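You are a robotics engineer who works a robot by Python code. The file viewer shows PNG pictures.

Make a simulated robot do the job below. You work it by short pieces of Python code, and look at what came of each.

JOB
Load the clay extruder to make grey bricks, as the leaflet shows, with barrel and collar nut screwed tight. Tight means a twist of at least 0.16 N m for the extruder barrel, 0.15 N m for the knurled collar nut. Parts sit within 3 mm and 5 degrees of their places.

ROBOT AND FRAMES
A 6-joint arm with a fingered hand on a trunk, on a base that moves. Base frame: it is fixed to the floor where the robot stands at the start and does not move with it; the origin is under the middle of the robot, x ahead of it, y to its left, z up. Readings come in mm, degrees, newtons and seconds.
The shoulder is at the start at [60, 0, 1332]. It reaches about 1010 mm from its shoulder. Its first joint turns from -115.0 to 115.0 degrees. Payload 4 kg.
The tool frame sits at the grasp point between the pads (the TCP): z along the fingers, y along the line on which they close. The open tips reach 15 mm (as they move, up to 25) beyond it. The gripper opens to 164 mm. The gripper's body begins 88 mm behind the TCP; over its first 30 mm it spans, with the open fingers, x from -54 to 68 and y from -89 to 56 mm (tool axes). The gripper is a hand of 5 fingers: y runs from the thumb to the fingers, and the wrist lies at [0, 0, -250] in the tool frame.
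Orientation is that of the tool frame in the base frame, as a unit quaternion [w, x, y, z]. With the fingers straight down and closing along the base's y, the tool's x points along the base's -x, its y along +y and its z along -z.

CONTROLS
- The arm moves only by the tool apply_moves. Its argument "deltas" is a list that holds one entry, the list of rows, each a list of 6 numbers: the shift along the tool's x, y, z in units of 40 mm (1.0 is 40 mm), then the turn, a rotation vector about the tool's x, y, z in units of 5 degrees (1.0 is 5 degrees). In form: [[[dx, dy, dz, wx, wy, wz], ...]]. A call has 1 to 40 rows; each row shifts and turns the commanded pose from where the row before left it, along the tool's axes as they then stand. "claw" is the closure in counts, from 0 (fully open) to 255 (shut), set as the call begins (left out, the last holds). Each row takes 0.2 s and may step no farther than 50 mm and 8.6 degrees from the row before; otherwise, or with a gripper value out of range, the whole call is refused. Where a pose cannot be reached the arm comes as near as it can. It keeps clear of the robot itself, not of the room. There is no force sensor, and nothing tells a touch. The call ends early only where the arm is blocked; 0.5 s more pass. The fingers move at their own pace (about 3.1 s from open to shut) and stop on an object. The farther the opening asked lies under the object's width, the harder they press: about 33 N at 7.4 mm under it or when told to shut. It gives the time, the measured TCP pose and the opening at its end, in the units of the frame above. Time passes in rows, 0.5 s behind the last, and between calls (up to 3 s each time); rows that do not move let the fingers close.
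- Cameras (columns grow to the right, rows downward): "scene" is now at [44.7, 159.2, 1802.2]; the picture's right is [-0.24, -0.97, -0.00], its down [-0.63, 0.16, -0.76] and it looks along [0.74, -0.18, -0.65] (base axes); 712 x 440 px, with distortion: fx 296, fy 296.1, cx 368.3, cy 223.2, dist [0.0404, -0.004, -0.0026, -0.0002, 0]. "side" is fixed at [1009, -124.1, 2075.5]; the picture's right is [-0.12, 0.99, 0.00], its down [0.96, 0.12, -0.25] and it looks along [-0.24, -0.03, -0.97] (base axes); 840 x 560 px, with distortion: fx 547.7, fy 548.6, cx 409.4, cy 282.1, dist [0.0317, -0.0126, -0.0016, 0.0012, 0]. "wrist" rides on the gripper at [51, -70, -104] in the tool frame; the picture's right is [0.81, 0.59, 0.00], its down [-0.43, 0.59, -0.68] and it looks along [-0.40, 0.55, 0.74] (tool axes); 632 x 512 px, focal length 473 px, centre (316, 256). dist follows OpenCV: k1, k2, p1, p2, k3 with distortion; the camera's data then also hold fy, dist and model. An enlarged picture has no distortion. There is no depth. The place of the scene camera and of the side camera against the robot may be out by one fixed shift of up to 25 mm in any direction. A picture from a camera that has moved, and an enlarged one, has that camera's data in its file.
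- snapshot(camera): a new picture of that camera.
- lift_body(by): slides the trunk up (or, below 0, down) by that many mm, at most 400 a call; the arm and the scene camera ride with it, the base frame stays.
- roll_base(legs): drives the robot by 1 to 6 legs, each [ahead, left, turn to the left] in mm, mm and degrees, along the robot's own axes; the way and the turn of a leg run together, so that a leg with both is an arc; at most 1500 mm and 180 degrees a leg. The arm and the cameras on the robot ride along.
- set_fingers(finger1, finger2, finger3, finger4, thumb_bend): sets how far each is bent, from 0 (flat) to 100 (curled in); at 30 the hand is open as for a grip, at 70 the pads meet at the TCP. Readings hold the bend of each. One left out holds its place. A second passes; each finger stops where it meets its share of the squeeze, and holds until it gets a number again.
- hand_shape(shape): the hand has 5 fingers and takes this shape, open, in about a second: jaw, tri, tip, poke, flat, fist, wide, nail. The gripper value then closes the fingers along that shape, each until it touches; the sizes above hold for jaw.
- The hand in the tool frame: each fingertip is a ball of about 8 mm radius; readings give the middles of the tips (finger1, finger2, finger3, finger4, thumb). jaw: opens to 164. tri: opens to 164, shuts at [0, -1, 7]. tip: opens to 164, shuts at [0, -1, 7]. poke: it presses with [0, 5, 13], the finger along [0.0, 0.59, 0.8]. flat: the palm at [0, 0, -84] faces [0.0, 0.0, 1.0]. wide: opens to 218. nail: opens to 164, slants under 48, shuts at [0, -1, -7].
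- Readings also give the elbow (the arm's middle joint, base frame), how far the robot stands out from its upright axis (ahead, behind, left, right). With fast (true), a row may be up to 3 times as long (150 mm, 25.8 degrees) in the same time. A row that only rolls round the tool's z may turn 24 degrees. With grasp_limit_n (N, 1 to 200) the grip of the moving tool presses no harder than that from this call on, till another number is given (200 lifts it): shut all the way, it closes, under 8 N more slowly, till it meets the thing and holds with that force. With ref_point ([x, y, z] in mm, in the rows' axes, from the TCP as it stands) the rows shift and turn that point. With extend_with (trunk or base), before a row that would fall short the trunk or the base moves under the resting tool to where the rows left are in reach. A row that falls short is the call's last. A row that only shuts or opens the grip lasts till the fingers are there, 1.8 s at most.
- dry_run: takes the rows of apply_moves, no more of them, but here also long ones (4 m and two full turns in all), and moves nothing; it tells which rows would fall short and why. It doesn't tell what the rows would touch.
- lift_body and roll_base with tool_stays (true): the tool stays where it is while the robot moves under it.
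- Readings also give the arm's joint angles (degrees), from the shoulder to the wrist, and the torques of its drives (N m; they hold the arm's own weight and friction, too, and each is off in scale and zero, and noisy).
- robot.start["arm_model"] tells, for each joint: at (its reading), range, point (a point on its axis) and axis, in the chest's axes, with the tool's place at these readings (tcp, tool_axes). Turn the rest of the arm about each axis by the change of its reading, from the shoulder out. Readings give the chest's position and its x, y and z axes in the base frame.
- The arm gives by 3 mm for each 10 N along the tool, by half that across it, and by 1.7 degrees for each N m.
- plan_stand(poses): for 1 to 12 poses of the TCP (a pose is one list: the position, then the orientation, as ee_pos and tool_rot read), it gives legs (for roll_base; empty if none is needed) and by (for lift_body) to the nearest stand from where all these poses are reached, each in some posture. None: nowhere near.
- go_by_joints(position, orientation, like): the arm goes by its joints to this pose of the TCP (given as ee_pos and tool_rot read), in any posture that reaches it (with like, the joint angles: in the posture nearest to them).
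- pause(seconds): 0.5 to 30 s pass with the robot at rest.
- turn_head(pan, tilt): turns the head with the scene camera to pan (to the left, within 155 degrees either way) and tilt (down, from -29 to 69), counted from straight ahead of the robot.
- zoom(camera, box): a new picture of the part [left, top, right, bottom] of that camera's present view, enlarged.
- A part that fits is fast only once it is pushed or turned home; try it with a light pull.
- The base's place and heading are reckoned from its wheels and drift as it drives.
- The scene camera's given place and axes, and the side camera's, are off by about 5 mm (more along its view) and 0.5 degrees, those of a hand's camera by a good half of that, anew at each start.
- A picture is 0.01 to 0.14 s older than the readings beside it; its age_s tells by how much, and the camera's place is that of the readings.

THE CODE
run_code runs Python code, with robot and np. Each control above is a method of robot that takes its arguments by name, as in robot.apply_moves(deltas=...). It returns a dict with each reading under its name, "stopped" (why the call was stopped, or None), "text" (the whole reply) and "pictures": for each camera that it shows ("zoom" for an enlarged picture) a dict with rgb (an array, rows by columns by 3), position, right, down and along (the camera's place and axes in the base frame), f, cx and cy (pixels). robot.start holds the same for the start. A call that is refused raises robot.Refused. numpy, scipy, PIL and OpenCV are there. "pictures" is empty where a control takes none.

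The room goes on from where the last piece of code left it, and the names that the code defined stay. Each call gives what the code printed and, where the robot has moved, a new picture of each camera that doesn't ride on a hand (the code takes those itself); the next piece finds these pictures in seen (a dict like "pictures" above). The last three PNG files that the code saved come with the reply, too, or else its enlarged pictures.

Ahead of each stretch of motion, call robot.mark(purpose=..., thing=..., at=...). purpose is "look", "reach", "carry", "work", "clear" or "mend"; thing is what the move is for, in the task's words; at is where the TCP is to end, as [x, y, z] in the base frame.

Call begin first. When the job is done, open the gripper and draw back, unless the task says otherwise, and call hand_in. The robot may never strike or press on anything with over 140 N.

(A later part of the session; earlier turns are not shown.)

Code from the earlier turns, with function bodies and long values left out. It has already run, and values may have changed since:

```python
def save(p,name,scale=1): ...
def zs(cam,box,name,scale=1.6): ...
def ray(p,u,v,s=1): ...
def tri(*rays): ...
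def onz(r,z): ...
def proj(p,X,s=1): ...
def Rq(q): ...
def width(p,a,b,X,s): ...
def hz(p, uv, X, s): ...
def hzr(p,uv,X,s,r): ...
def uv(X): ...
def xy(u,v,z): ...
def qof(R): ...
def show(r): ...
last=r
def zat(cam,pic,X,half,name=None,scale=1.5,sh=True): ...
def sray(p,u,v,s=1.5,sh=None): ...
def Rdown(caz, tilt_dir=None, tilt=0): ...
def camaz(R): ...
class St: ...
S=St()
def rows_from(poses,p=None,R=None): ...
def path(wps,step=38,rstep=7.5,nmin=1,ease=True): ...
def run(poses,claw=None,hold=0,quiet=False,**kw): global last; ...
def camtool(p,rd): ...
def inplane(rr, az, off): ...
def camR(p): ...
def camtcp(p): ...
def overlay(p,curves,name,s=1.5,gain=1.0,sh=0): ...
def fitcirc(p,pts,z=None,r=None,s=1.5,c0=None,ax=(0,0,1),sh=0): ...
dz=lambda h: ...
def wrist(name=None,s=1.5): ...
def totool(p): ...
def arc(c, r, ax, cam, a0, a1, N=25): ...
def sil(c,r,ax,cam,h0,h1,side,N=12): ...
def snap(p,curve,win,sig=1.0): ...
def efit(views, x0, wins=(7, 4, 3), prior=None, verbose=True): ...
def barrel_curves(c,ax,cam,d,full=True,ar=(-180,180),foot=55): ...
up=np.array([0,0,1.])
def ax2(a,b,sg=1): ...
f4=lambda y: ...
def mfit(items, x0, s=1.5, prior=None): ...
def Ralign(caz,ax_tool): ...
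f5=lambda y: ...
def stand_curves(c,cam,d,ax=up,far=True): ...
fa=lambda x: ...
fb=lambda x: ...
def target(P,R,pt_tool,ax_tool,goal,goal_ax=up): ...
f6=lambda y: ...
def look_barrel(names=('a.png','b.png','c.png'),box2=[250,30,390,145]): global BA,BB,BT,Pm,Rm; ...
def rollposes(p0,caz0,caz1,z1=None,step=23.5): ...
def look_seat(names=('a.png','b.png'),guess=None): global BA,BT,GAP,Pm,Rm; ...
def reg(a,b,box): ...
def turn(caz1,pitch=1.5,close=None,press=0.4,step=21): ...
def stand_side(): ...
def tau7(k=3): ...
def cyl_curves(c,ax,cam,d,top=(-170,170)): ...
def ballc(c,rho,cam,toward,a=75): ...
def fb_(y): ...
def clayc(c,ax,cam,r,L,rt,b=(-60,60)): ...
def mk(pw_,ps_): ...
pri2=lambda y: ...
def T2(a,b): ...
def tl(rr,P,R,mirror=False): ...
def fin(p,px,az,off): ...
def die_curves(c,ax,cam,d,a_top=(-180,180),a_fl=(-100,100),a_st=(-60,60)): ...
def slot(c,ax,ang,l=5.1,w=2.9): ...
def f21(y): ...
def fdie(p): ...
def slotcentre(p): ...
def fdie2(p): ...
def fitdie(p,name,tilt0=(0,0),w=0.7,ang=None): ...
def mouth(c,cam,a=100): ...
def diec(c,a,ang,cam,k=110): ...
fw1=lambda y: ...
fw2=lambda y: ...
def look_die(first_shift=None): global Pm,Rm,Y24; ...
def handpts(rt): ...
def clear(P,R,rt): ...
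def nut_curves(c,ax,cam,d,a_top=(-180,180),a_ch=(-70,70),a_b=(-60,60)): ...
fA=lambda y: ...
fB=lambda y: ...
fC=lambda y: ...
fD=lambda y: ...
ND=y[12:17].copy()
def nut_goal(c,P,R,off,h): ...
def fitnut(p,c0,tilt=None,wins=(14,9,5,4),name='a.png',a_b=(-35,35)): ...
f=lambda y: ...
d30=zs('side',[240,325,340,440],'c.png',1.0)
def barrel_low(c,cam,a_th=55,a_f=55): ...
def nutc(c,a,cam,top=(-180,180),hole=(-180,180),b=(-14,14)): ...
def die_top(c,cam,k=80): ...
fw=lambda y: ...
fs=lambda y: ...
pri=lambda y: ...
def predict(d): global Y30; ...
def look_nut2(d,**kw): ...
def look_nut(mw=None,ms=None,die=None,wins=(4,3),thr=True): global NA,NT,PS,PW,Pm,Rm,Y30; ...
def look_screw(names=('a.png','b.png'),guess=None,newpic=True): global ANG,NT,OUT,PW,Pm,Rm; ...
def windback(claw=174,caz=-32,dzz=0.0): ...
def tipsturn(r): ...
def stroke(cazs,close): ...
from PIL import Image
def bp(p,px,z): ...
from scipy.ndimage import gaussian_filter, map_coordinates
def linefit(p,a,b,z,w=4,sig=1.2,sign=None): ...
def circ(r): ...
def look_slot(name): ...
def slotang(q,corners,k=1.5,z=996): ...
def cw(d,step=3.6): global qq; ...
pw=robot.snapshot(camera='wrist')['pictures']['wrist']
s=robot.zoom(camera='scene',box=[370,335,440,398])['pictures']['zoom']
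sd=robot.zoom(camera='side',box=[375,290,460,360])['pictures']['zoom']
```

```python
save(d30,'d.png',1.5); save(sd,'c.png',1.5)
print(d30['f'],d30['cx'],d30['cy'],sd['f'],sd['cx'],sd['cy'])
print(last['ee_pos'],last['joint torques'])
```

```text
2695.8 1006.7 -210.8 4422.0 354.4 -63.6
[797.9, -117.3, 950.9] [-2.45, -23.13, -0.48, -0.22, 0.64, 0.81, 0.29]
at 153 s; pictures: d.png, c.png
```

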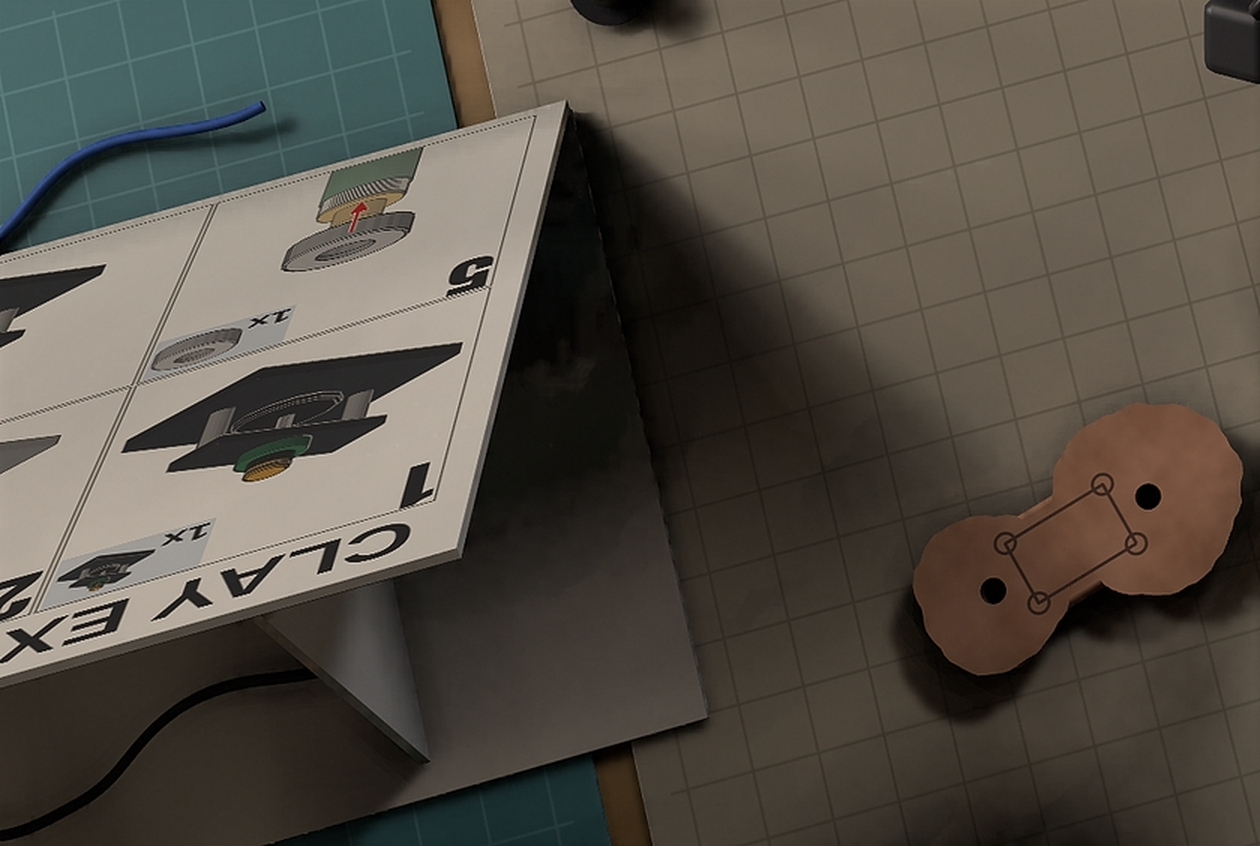

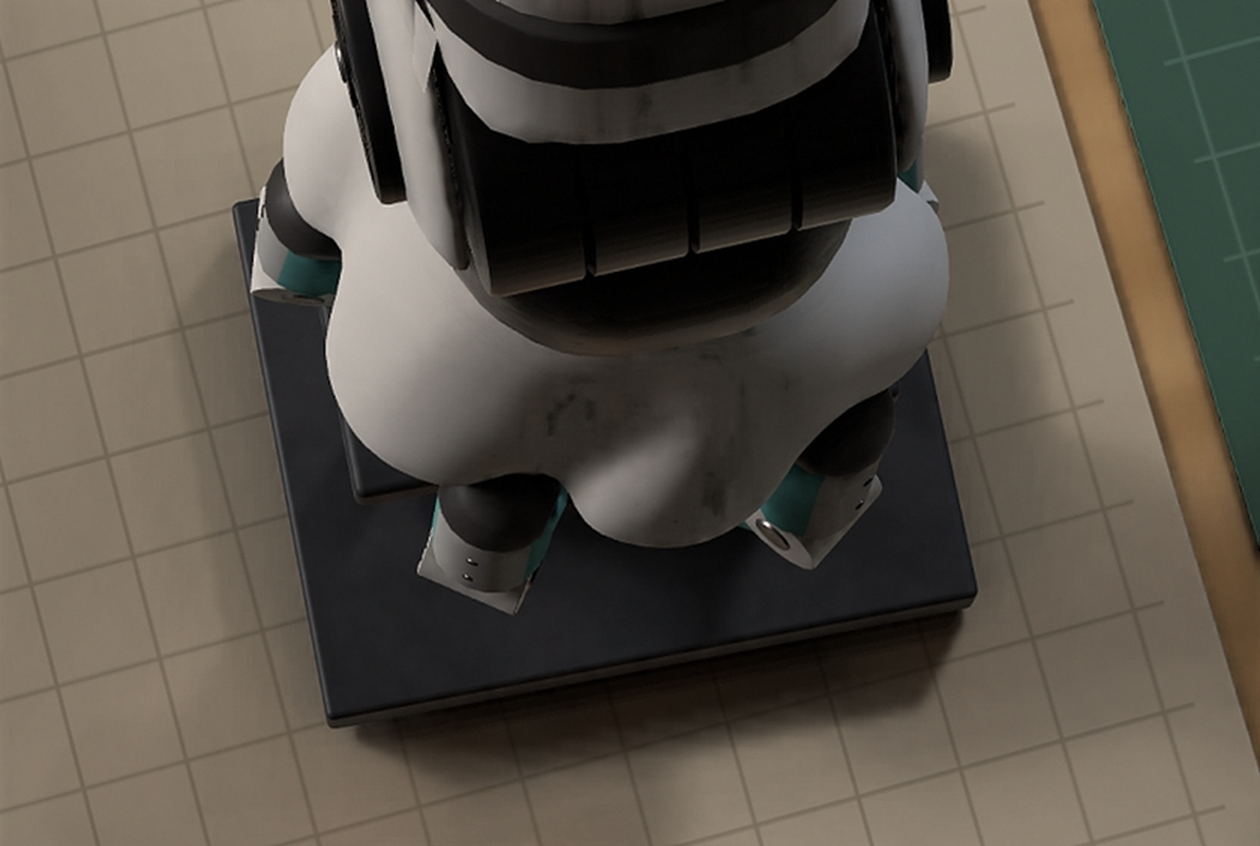

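```python
robot.mark(purpose='clear',thing='extruder barrel',at=[float(x) for x in xy(600,-430,1130)])
r=run([(S.p.copy(),S.R)]*4,claw=150)
print(circ(r),'tips',tipsturn(r))
_,qq=look_slot('s1.png')
g=np.asarray(qq['rgb']).astype(float); Image.fromarray(np.uint8(np.clip((g/255)**.6*330,0,255))).resize((948,768),Image.LANCZOS).save('s1.png')
pw=robot.snapshot(camera='wrist')['pictures']['wrist']; save(pw,'w0.png',1.5)
print(xy(600,-430,1130), uv(S.p))
```

```text
rows 4 stopped None t 155.1 pos [ 795.3 -115.7  950.4] err [-3.5  -1.32 -1.82] roterr [0.   0.   0.05] gap 68.3
  q [4.1, 37.7, 0.0, 129.7, 0.0, 12.5, -0.2] tau [0.37, -24.65, -0.33, -2.22, 0.09, 0.0, -0.02]
  tips [[40.5, -13.4, 6.4], [23.5, 34.2, 7.2], [-24.8, 34.3, 8.2], [-39.9, -13.4, 6.9], [0.1, -41.5, 5.6]] bend [54.0, 53.0, 54.0, 53.0, 53.0]
(array([0.03, 0.04]), 42.02) tips 0.3536913599495449
[ 718.5  -169.28 1130.  ] [ 695.15 -409.8   952.22]
at 155 s; pictures: scene, side, s1.png, w0.png
```

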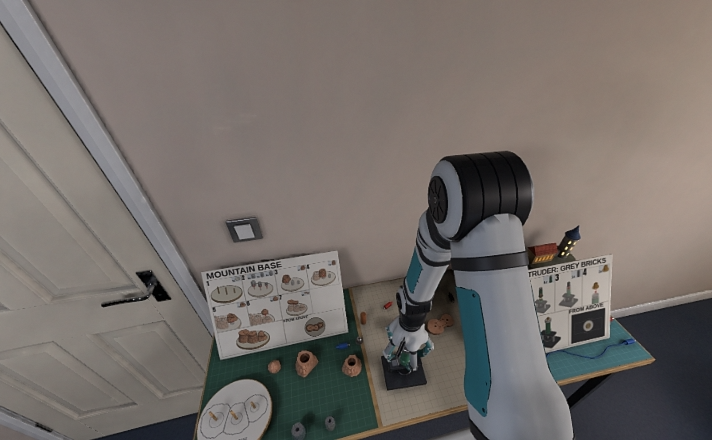

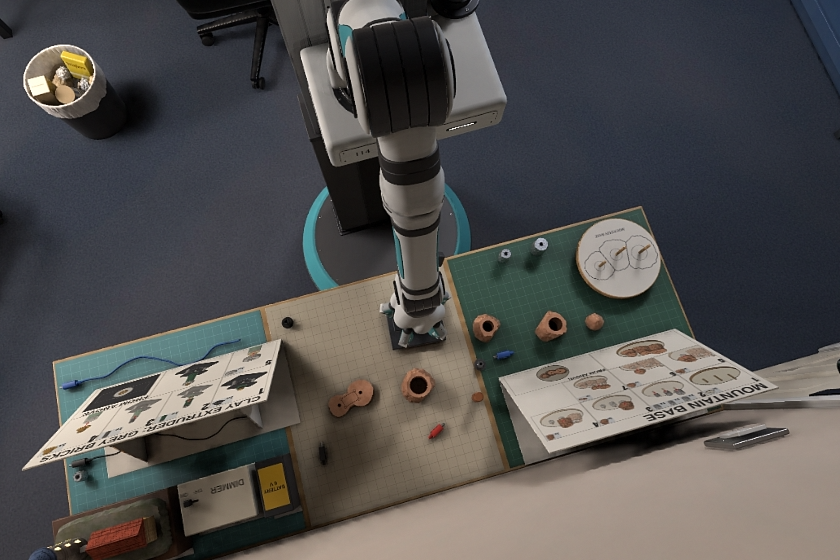

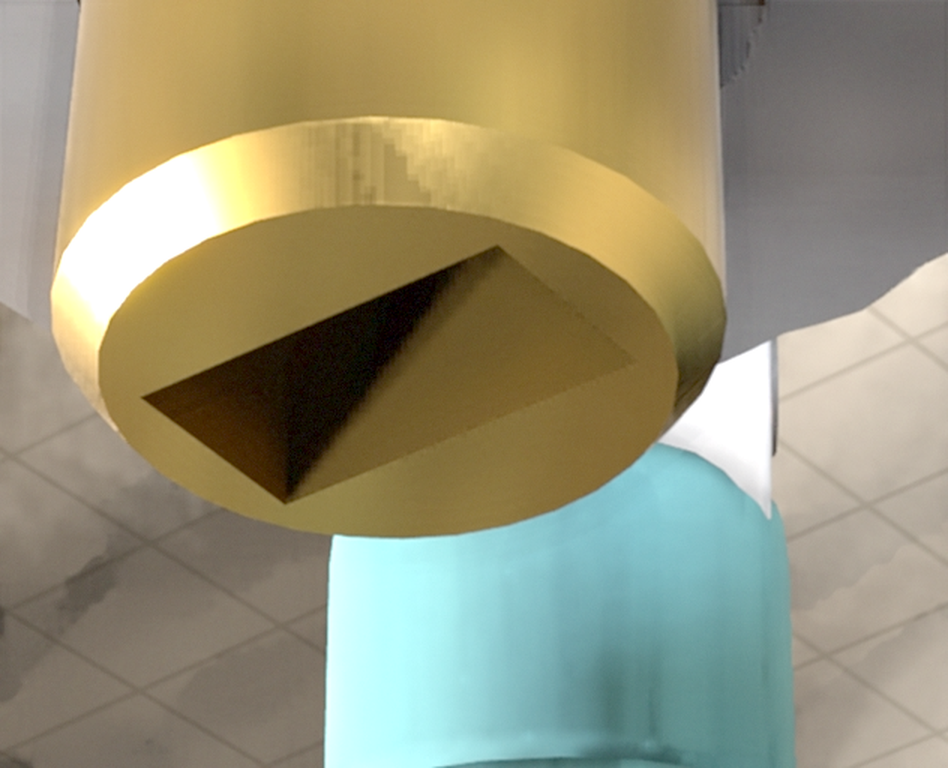

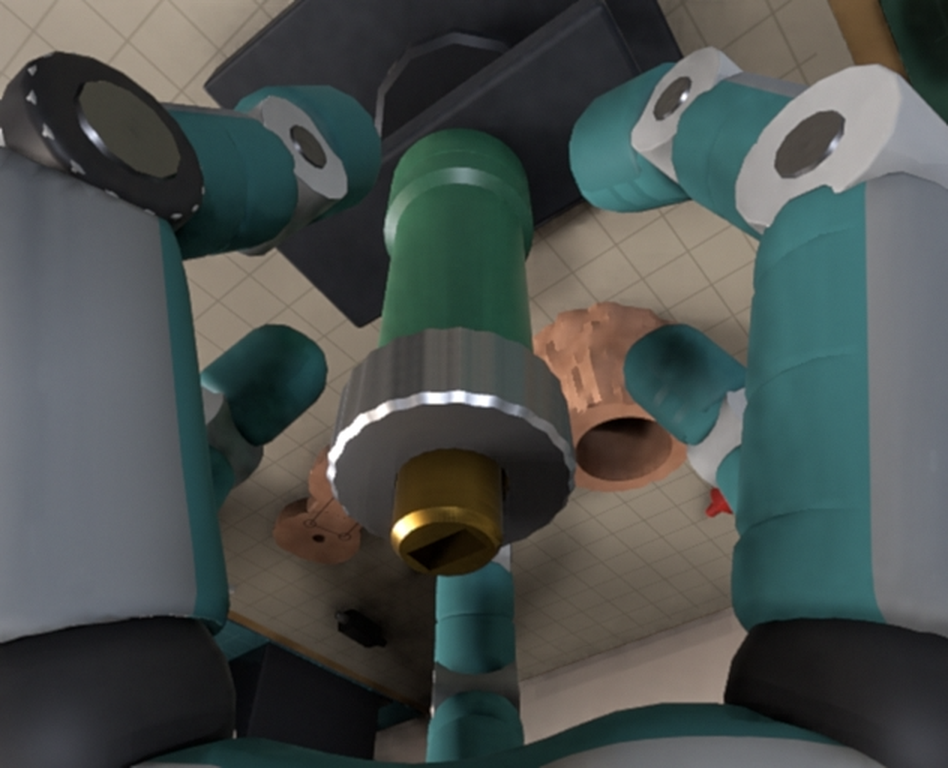

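```python
sa,ca=slotang(qq,[(141,397),(498,245),(638,362),(286,504)]); print(sa,ca)
sd=robot.zoom(camera='side',box=[375,290,460,360])['pictures']['zoom']
for nm,a,b in (('left',(280,440),(325,705)),('front',(350,725),(960,606)),('right',(945,430),(975,585))):
    print(nm,linefit(sd,np.array(a)/1.5,np.array(b)/1.5,845,w=4))
print('wrist',linefit(pw,np.array((285,252))/1.5,np.array((352,320))/1.5,850,w=3,sig=.9),linefit(pw,np.array((645,8))/1.5,np.array((675,50))/1.5,850,w=5,sig=.9))
def nutfit(p,guess,ang):
    cam=p['position']
    def f(y):
        c=y[:3]
        return [arc(c,ND[0],up,cam,-100,100,N=90),arc(c-up*ND[2],ND[1],up,cam,-50,50,N=50),arc(c,ND[4],up,cam,-60,60,N=40)]
    y=efit([(p,f)],np.array(guess,float),wins=(14,9,5,4),verbose=False)
    # unwrap the side wall by azimuth relative to the slot
    az=np.radians(np.arange(-45,45,.1)+ang+90); hs=np.linspace(-1,ND[3]-1,120)
    g=np.asarray(p['rgb']).astype(float).mean(2)
    P=np.array([[y[:3]+ND[1]*np.array([np.cos(a),np.sin(a),0])-up*h for a in az] for h in hs]); q=proj(p,P.reshape(-1,3))
    return y,map_coordinates(g,[q[:,1],q[:,0]],order=1).reshape(len(hs),-1)
pn=robot.zoom(camera='wrist',box=[205,205,400,385])['pictures']['zoom']
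y1,u1=nutfit(PW,[796.78,-113.66,983.35],104.8-15)
y2,u2=nutfit(pn,[ca[0]+1.2,ca[1],983.4],sa.mean()-15)
print(y1,y2)
im=np.vstack([u1/u1[40:].mean(),u2/u2[40:].mean()]); Image.fromarray(np.uint8(np.clip(im*110,0,255))).resize((1350,480)).save('k.png')
save(pn,'a.png',1.5); save(PW,'b.png',1.5)
```

```text
[108.6 108.4 108.4 108.6] [ 795.43 -118.05  996.  ]
left (np.float64(17.9), array([16. ,  0.5, -2.1]))
front (np.float64(107.9), array([ 7.2, -0.2,  1.4]))
right (np.float64(17.8), array([ 7.4,  1.2, -0.2]))
wrist (np.float64(17.9), array([45.9,  2.3,  1.2])) (np.float64(26.3), array([10.8, -5. , -4.6]))
[ 797.26 -113.77  982.8 ] [ 795.8  -117.71  984.04]
at 155 s; pictures: k.png, a.png, b.png
```

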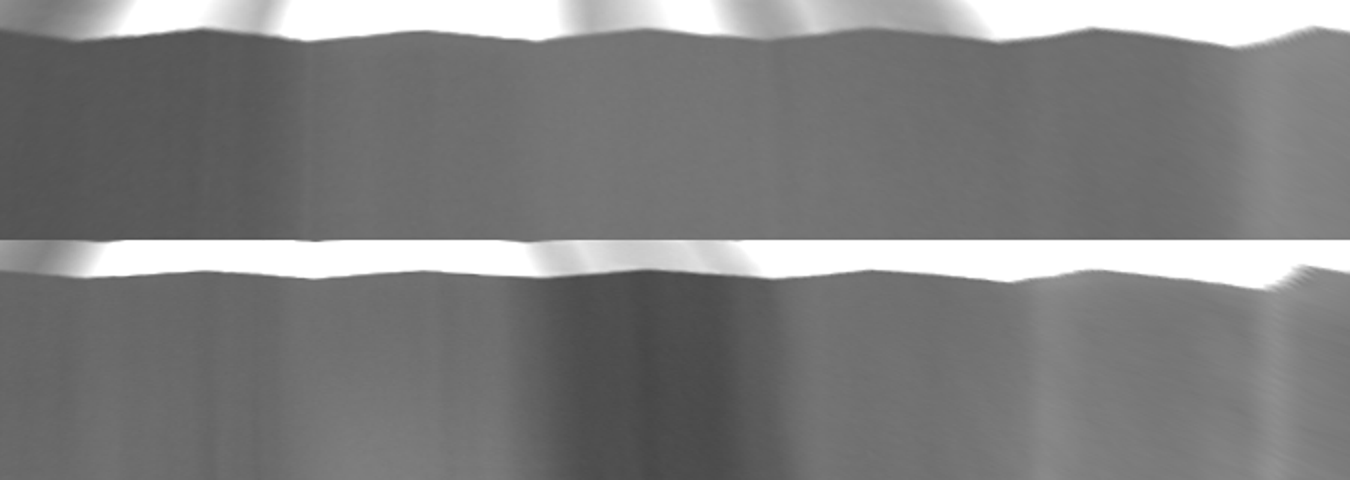

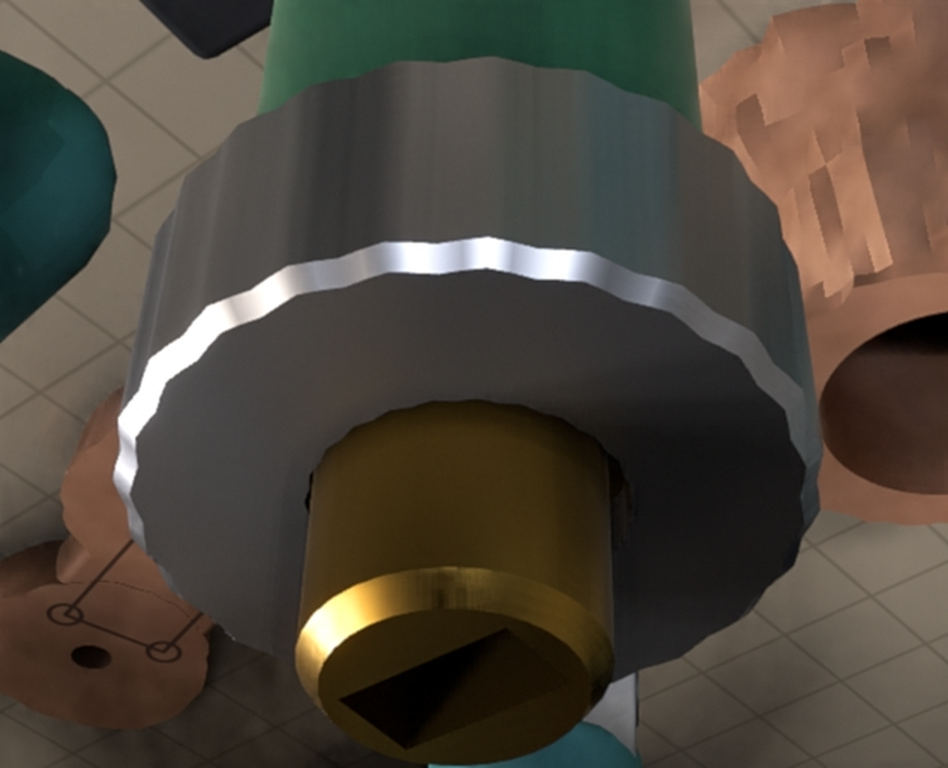

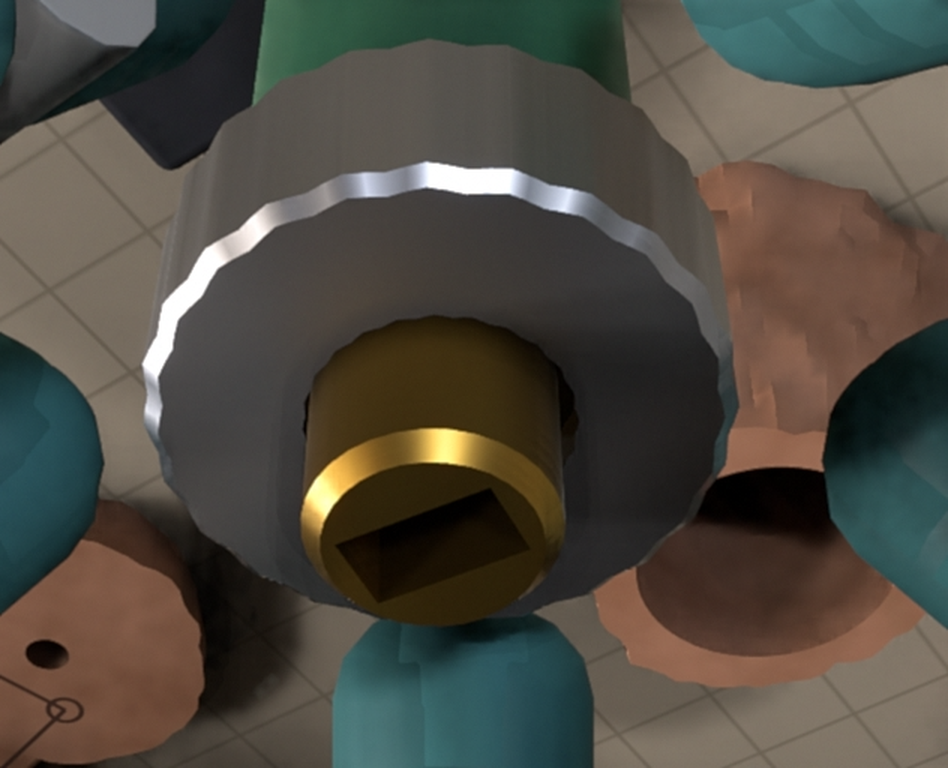

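```python
p0=S.p.copy()
def away(u,v,z):
    e=xy(u,v,z); P=[p0+dz(15),p0+dz(45),p0+dz(80)]
    a=p0+dz(80); c=np.array([p0[0],p0[1],z])
    for s_ in (.25,.5,.72,.9,1.): P.append((1-s_)**2*a+2*s_*(1-s_)*c+s_**2*e)
    return [(q,S.R) for q in P]
for tgt in ((600,-430,1130),(630,-410,1130)):
    print(tgt,robot.dry_run(deltas=[rows_from(away(*tgt))])['text'])
```

```text
(600, -430, 1130) would fall short: row 8 (row 8: joint 3 at its end (1 is at the shoulder); short by 11.0 mm and 0.0 degrees; the last pose is in reach with the trunk moved by -50.0 mm; with extend_with the robot looks for a place from which the rows are in reach)
fingertips at the last pose, as now bent (base frame): [[690.0, -136.0, 1121.0], [739.0, -136.0, 1121.0], [755.0, -182.0, 1120.0], [716.0, -212.0, 1120.0], [675.0, -184.0, 1121.0]]
(630, -410, 1130) every row is in reach
fingertips at the last pose, as now bent (base frame): [[709.0, -106.0, 1121.0], [759.0, -106.0, 1121.0], [775.0, -152.0, 1121.0], [736.0, -182.0, 1120.0], [695.0, -154.0, 1121.0]]
at 155 s; pictures: scene, side
```

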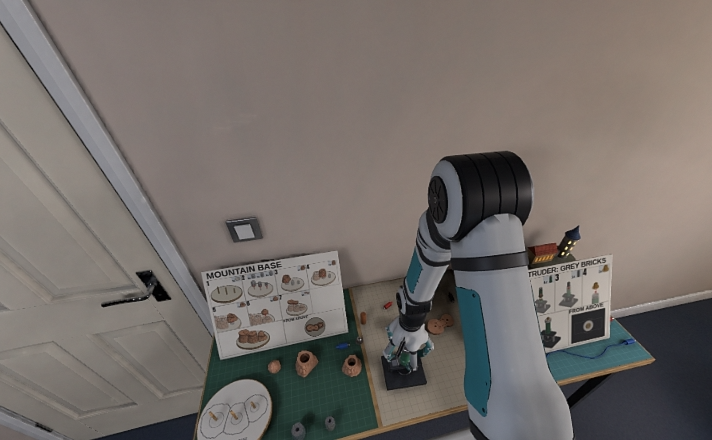

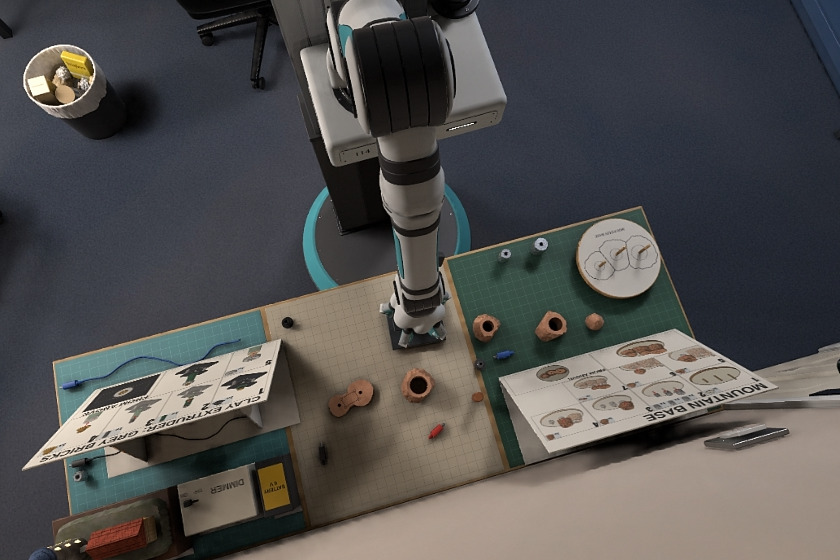

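```python
tgt=(628,-420,1150); ps_=away(*tgt)
d=robot.dry_run(deltas=[rows_from(ps_)])['text']; print(d)
if d.startswith('every row'):
    robot.mark(purpose='clear',thing='clay extruder',at=[float(x) for x in xy(*tgt)])
    r=run(ps_,claw=0)
    s=robot.zoom(camera='scene',box=[365,325,445,400])['pictures']['zoom']; save(s,'b.png',1.6)
    sd=robot.zoom(camera='side',box=[375,290,460,360])['pictures']['zoom']; save(sd,'c.png',1.3)
    pw=robot.snapshot(camera='wrist')['pictures']['wrist']; save(pw,'w0.png',1.5)
```

```text
every row is in reach
fingertips at the last pose, as now bent (base frame): [[712.0, -116.0, 1141.0], [761.0, -116.0, 1140.0], [777.0, -162.0, 1140.0], [738.0, -192.0, 1140.0], [697.0, -164.0, 1141.0]]
Traceback (most recent call last):
  File "code108", line 5, in <module>
    r=run(ps_,claw=0)
  File "code16", line 44, in run
    r=robot.apply_moves(deltas=[rows],**kw); last=r
Refused: row 4 steps farther than a row can; nothing moved
at 155 s; pictures: scene, side
```

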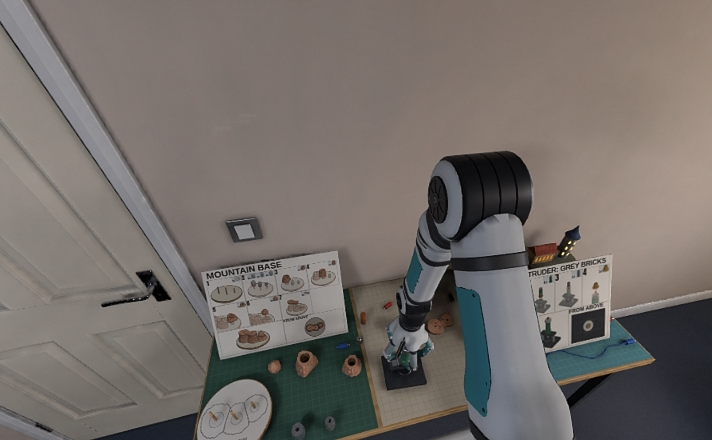

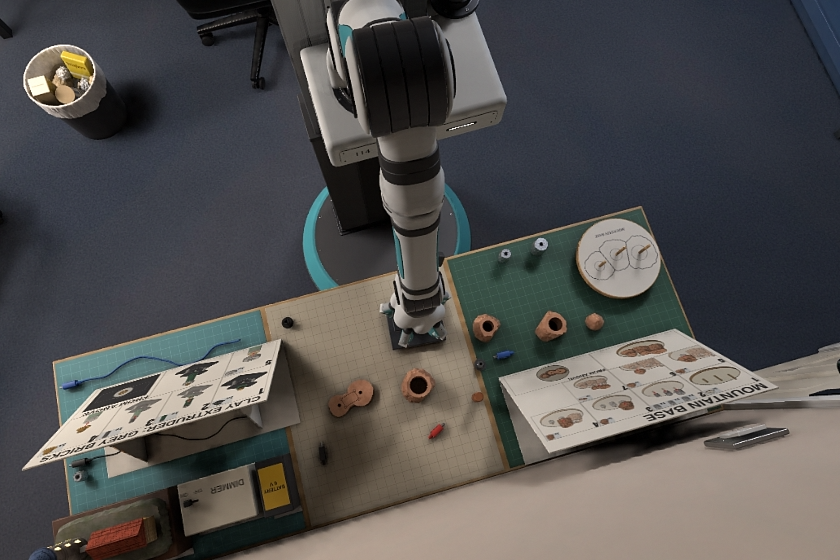

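```python
ps_=path([(p0+dz(90),S.R),(xy(678,-412,1112),S.R),(xy(*tgt),S.R)],step=32)
print(np.round([q[0] for q in ps_],1))
r=run(ps_,claw=0)
s=robot.zoom(camera='scene',box=[365,325,445,400])['pictures']['zoom']; save(s,'b.png',1.6)
sd=robot.zoom(camera='side',box=[375,290,460,360])['pictures']['zoom']; save(sd,'c.png',1.3)
pw=robot.snapshot(camera='wrist')['pictures']['wrist']; save(pw,'w0.png',1.5)
```

```text
[[ 798.8 -114.4  969.6]
 [ 798.8 -114.4 1004.1]
 [ 798.8 -114.4 1038.2]
 [ 795.4 -116.3 1073.5]
 [ 786.1 -121.6 1106.4]
 [ 769.9 -131.3 1130.7]
 [ 751.2 -142.8 1144.4]
 [ 740.6 -149.4 1150. ]]
rows 8 stopped None t 157.7 pos [ 735.9 -150.7 1151.8] err [-4.69 -1.33  1.8 ] roterr [ 0.09 -0.07  0.05] gap 164.0
  q [6.7, -3.6, 0.0, 143.6, 0.0, 39.9, -2.8] tau [0.43, -11.33, -0.37, -6.21, 0.07, -0.12, -0.02]
  tips [[86.2, -28.2, 7.0], [52.5, 73.3, 6.7], [-53.0, 73.1, 7.3], [-86.7, -28.4, 6.9], [-0.2, -90.2, 7.4]] bend [30.0, 30.0, 30.0, 30.0, 30.0]
at 158 s; pictures: scene, side, b.png, c.png, w0.png
```

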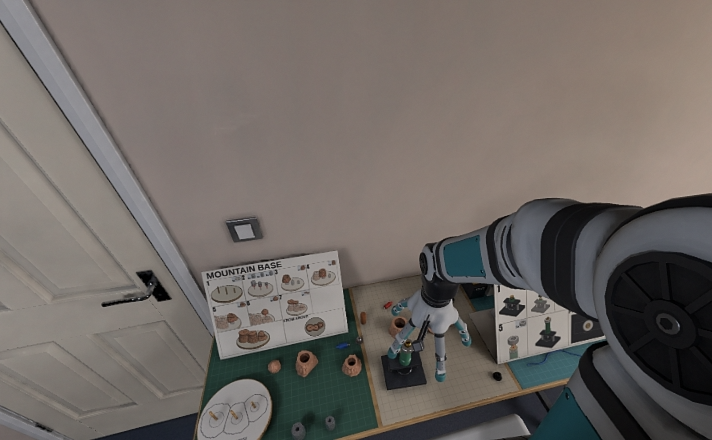

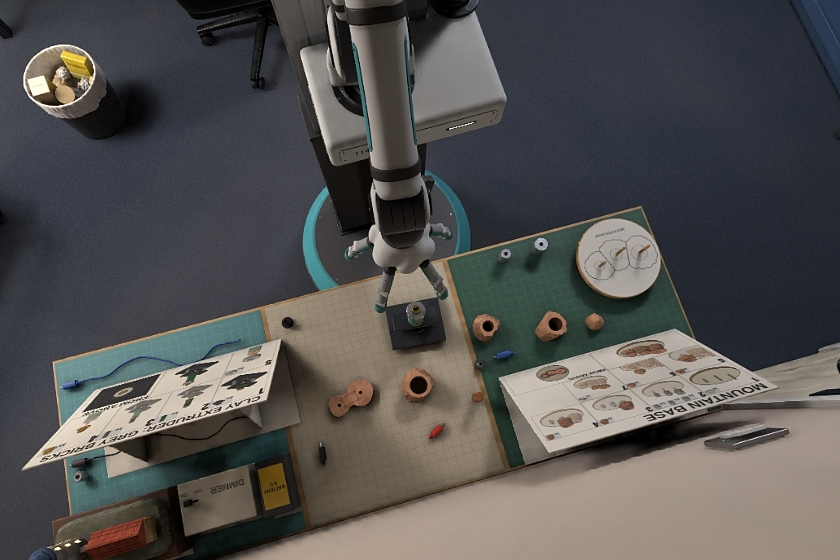

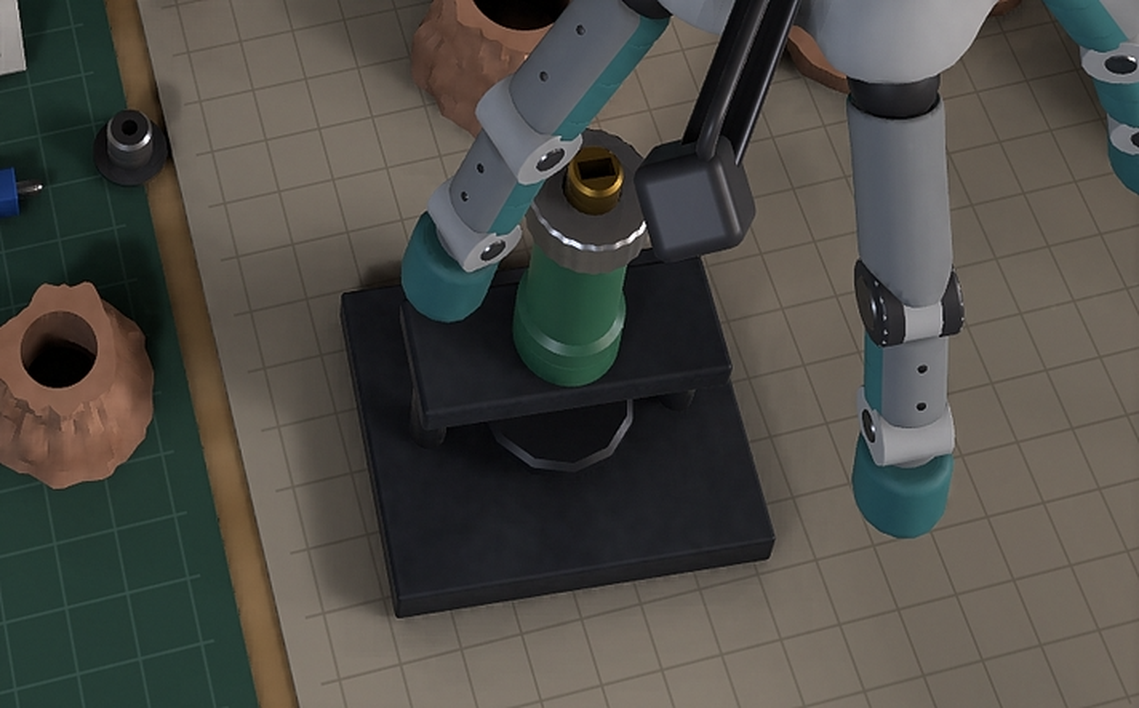

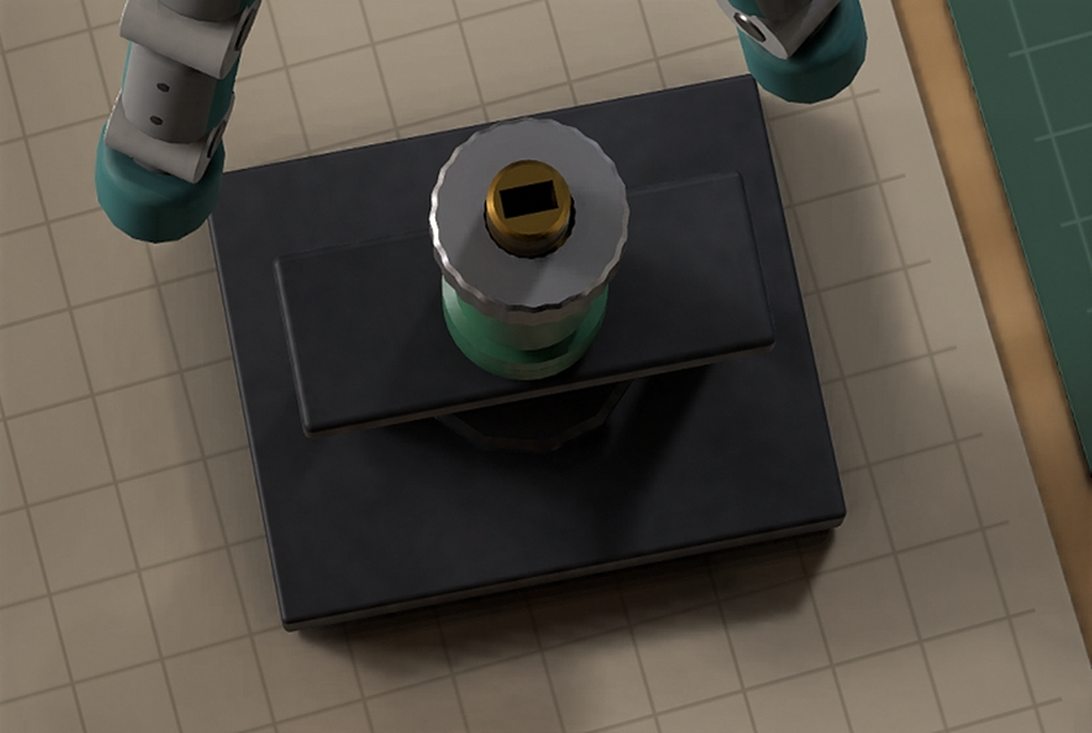

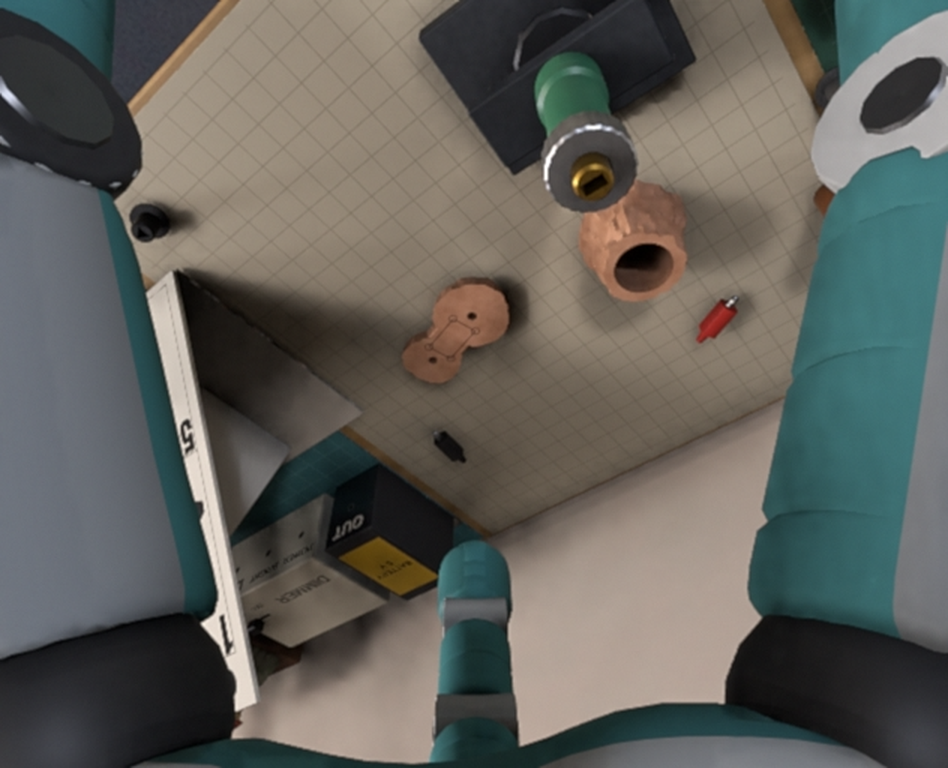

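```python
a=np.asarray(robot.start['pictures']['side']['rgb']).astype(float); b=np.asarray(robot.snapshot(camera='side')['pictures']['side']['rgb']).astype(float)
d=np.abs(gaussian_filter(a,(1,1,0))*b[200:].mean()/a[200:].mean()-gaussian_filter(b,(1,1,0))).max(2)
im=np.vstack([a[180:],b[180:],np.repeat(np.clip(d[180:]*4,0,255)[...,None],3,2)])
Image.fromarray(np.uint8(im)).resize((1092,1482)).save('cmp.png')
```

```text
at 158 s; pictures: cmp.png
```

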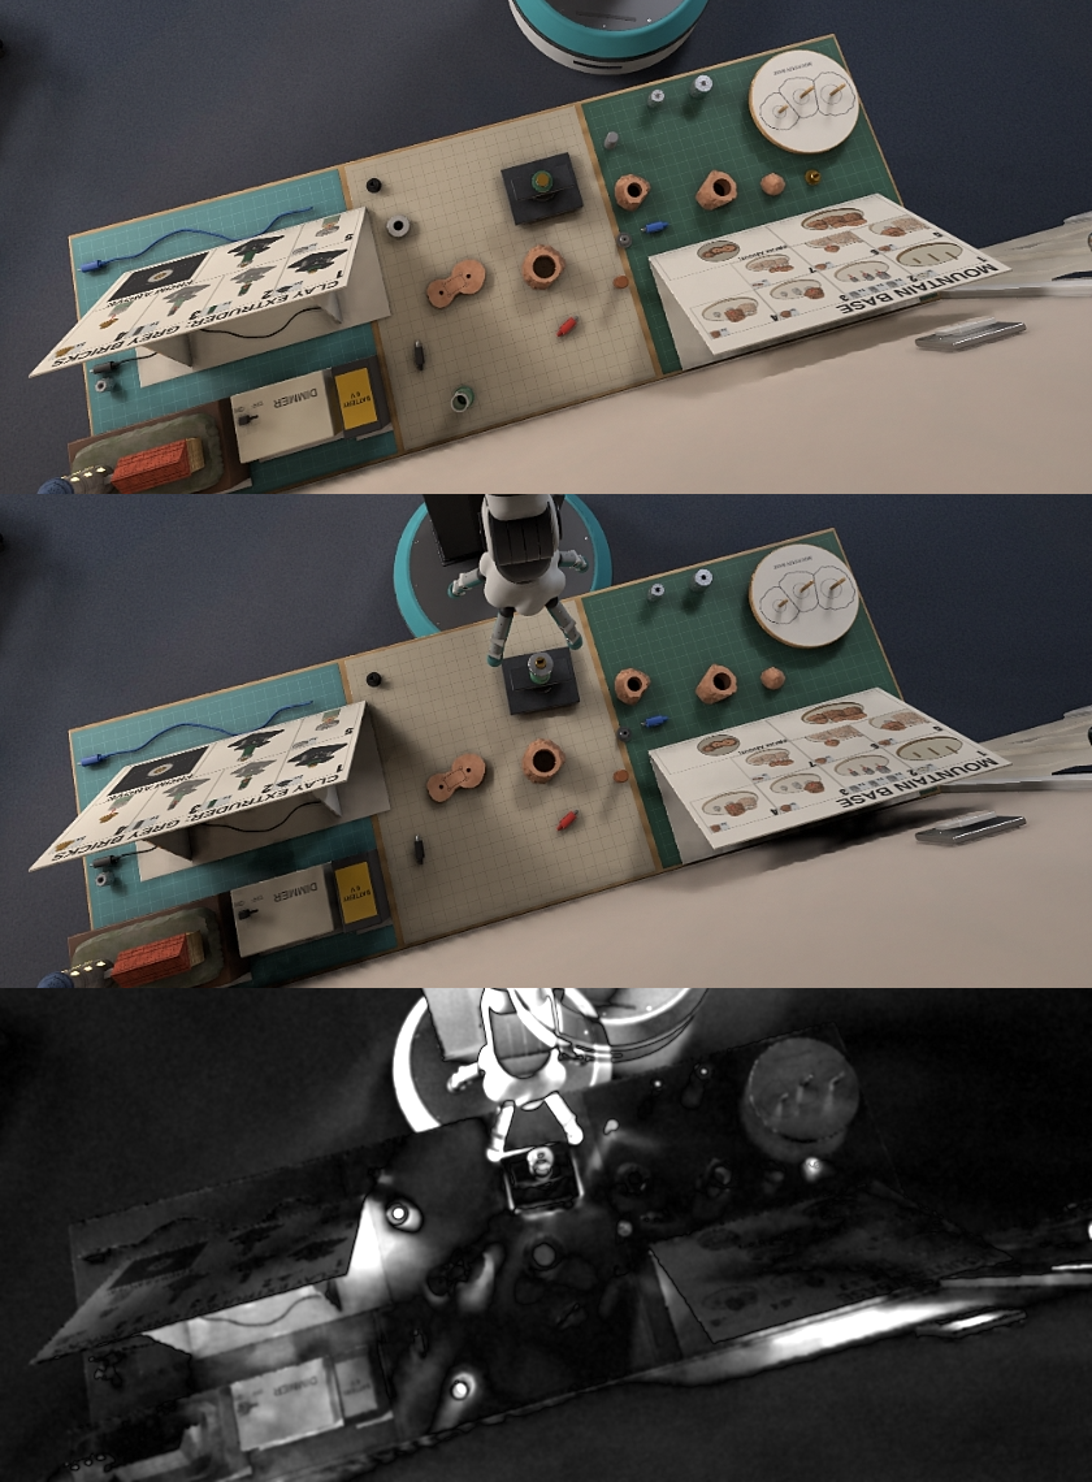

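Request:
hand_in()

```text
Handed in.
```

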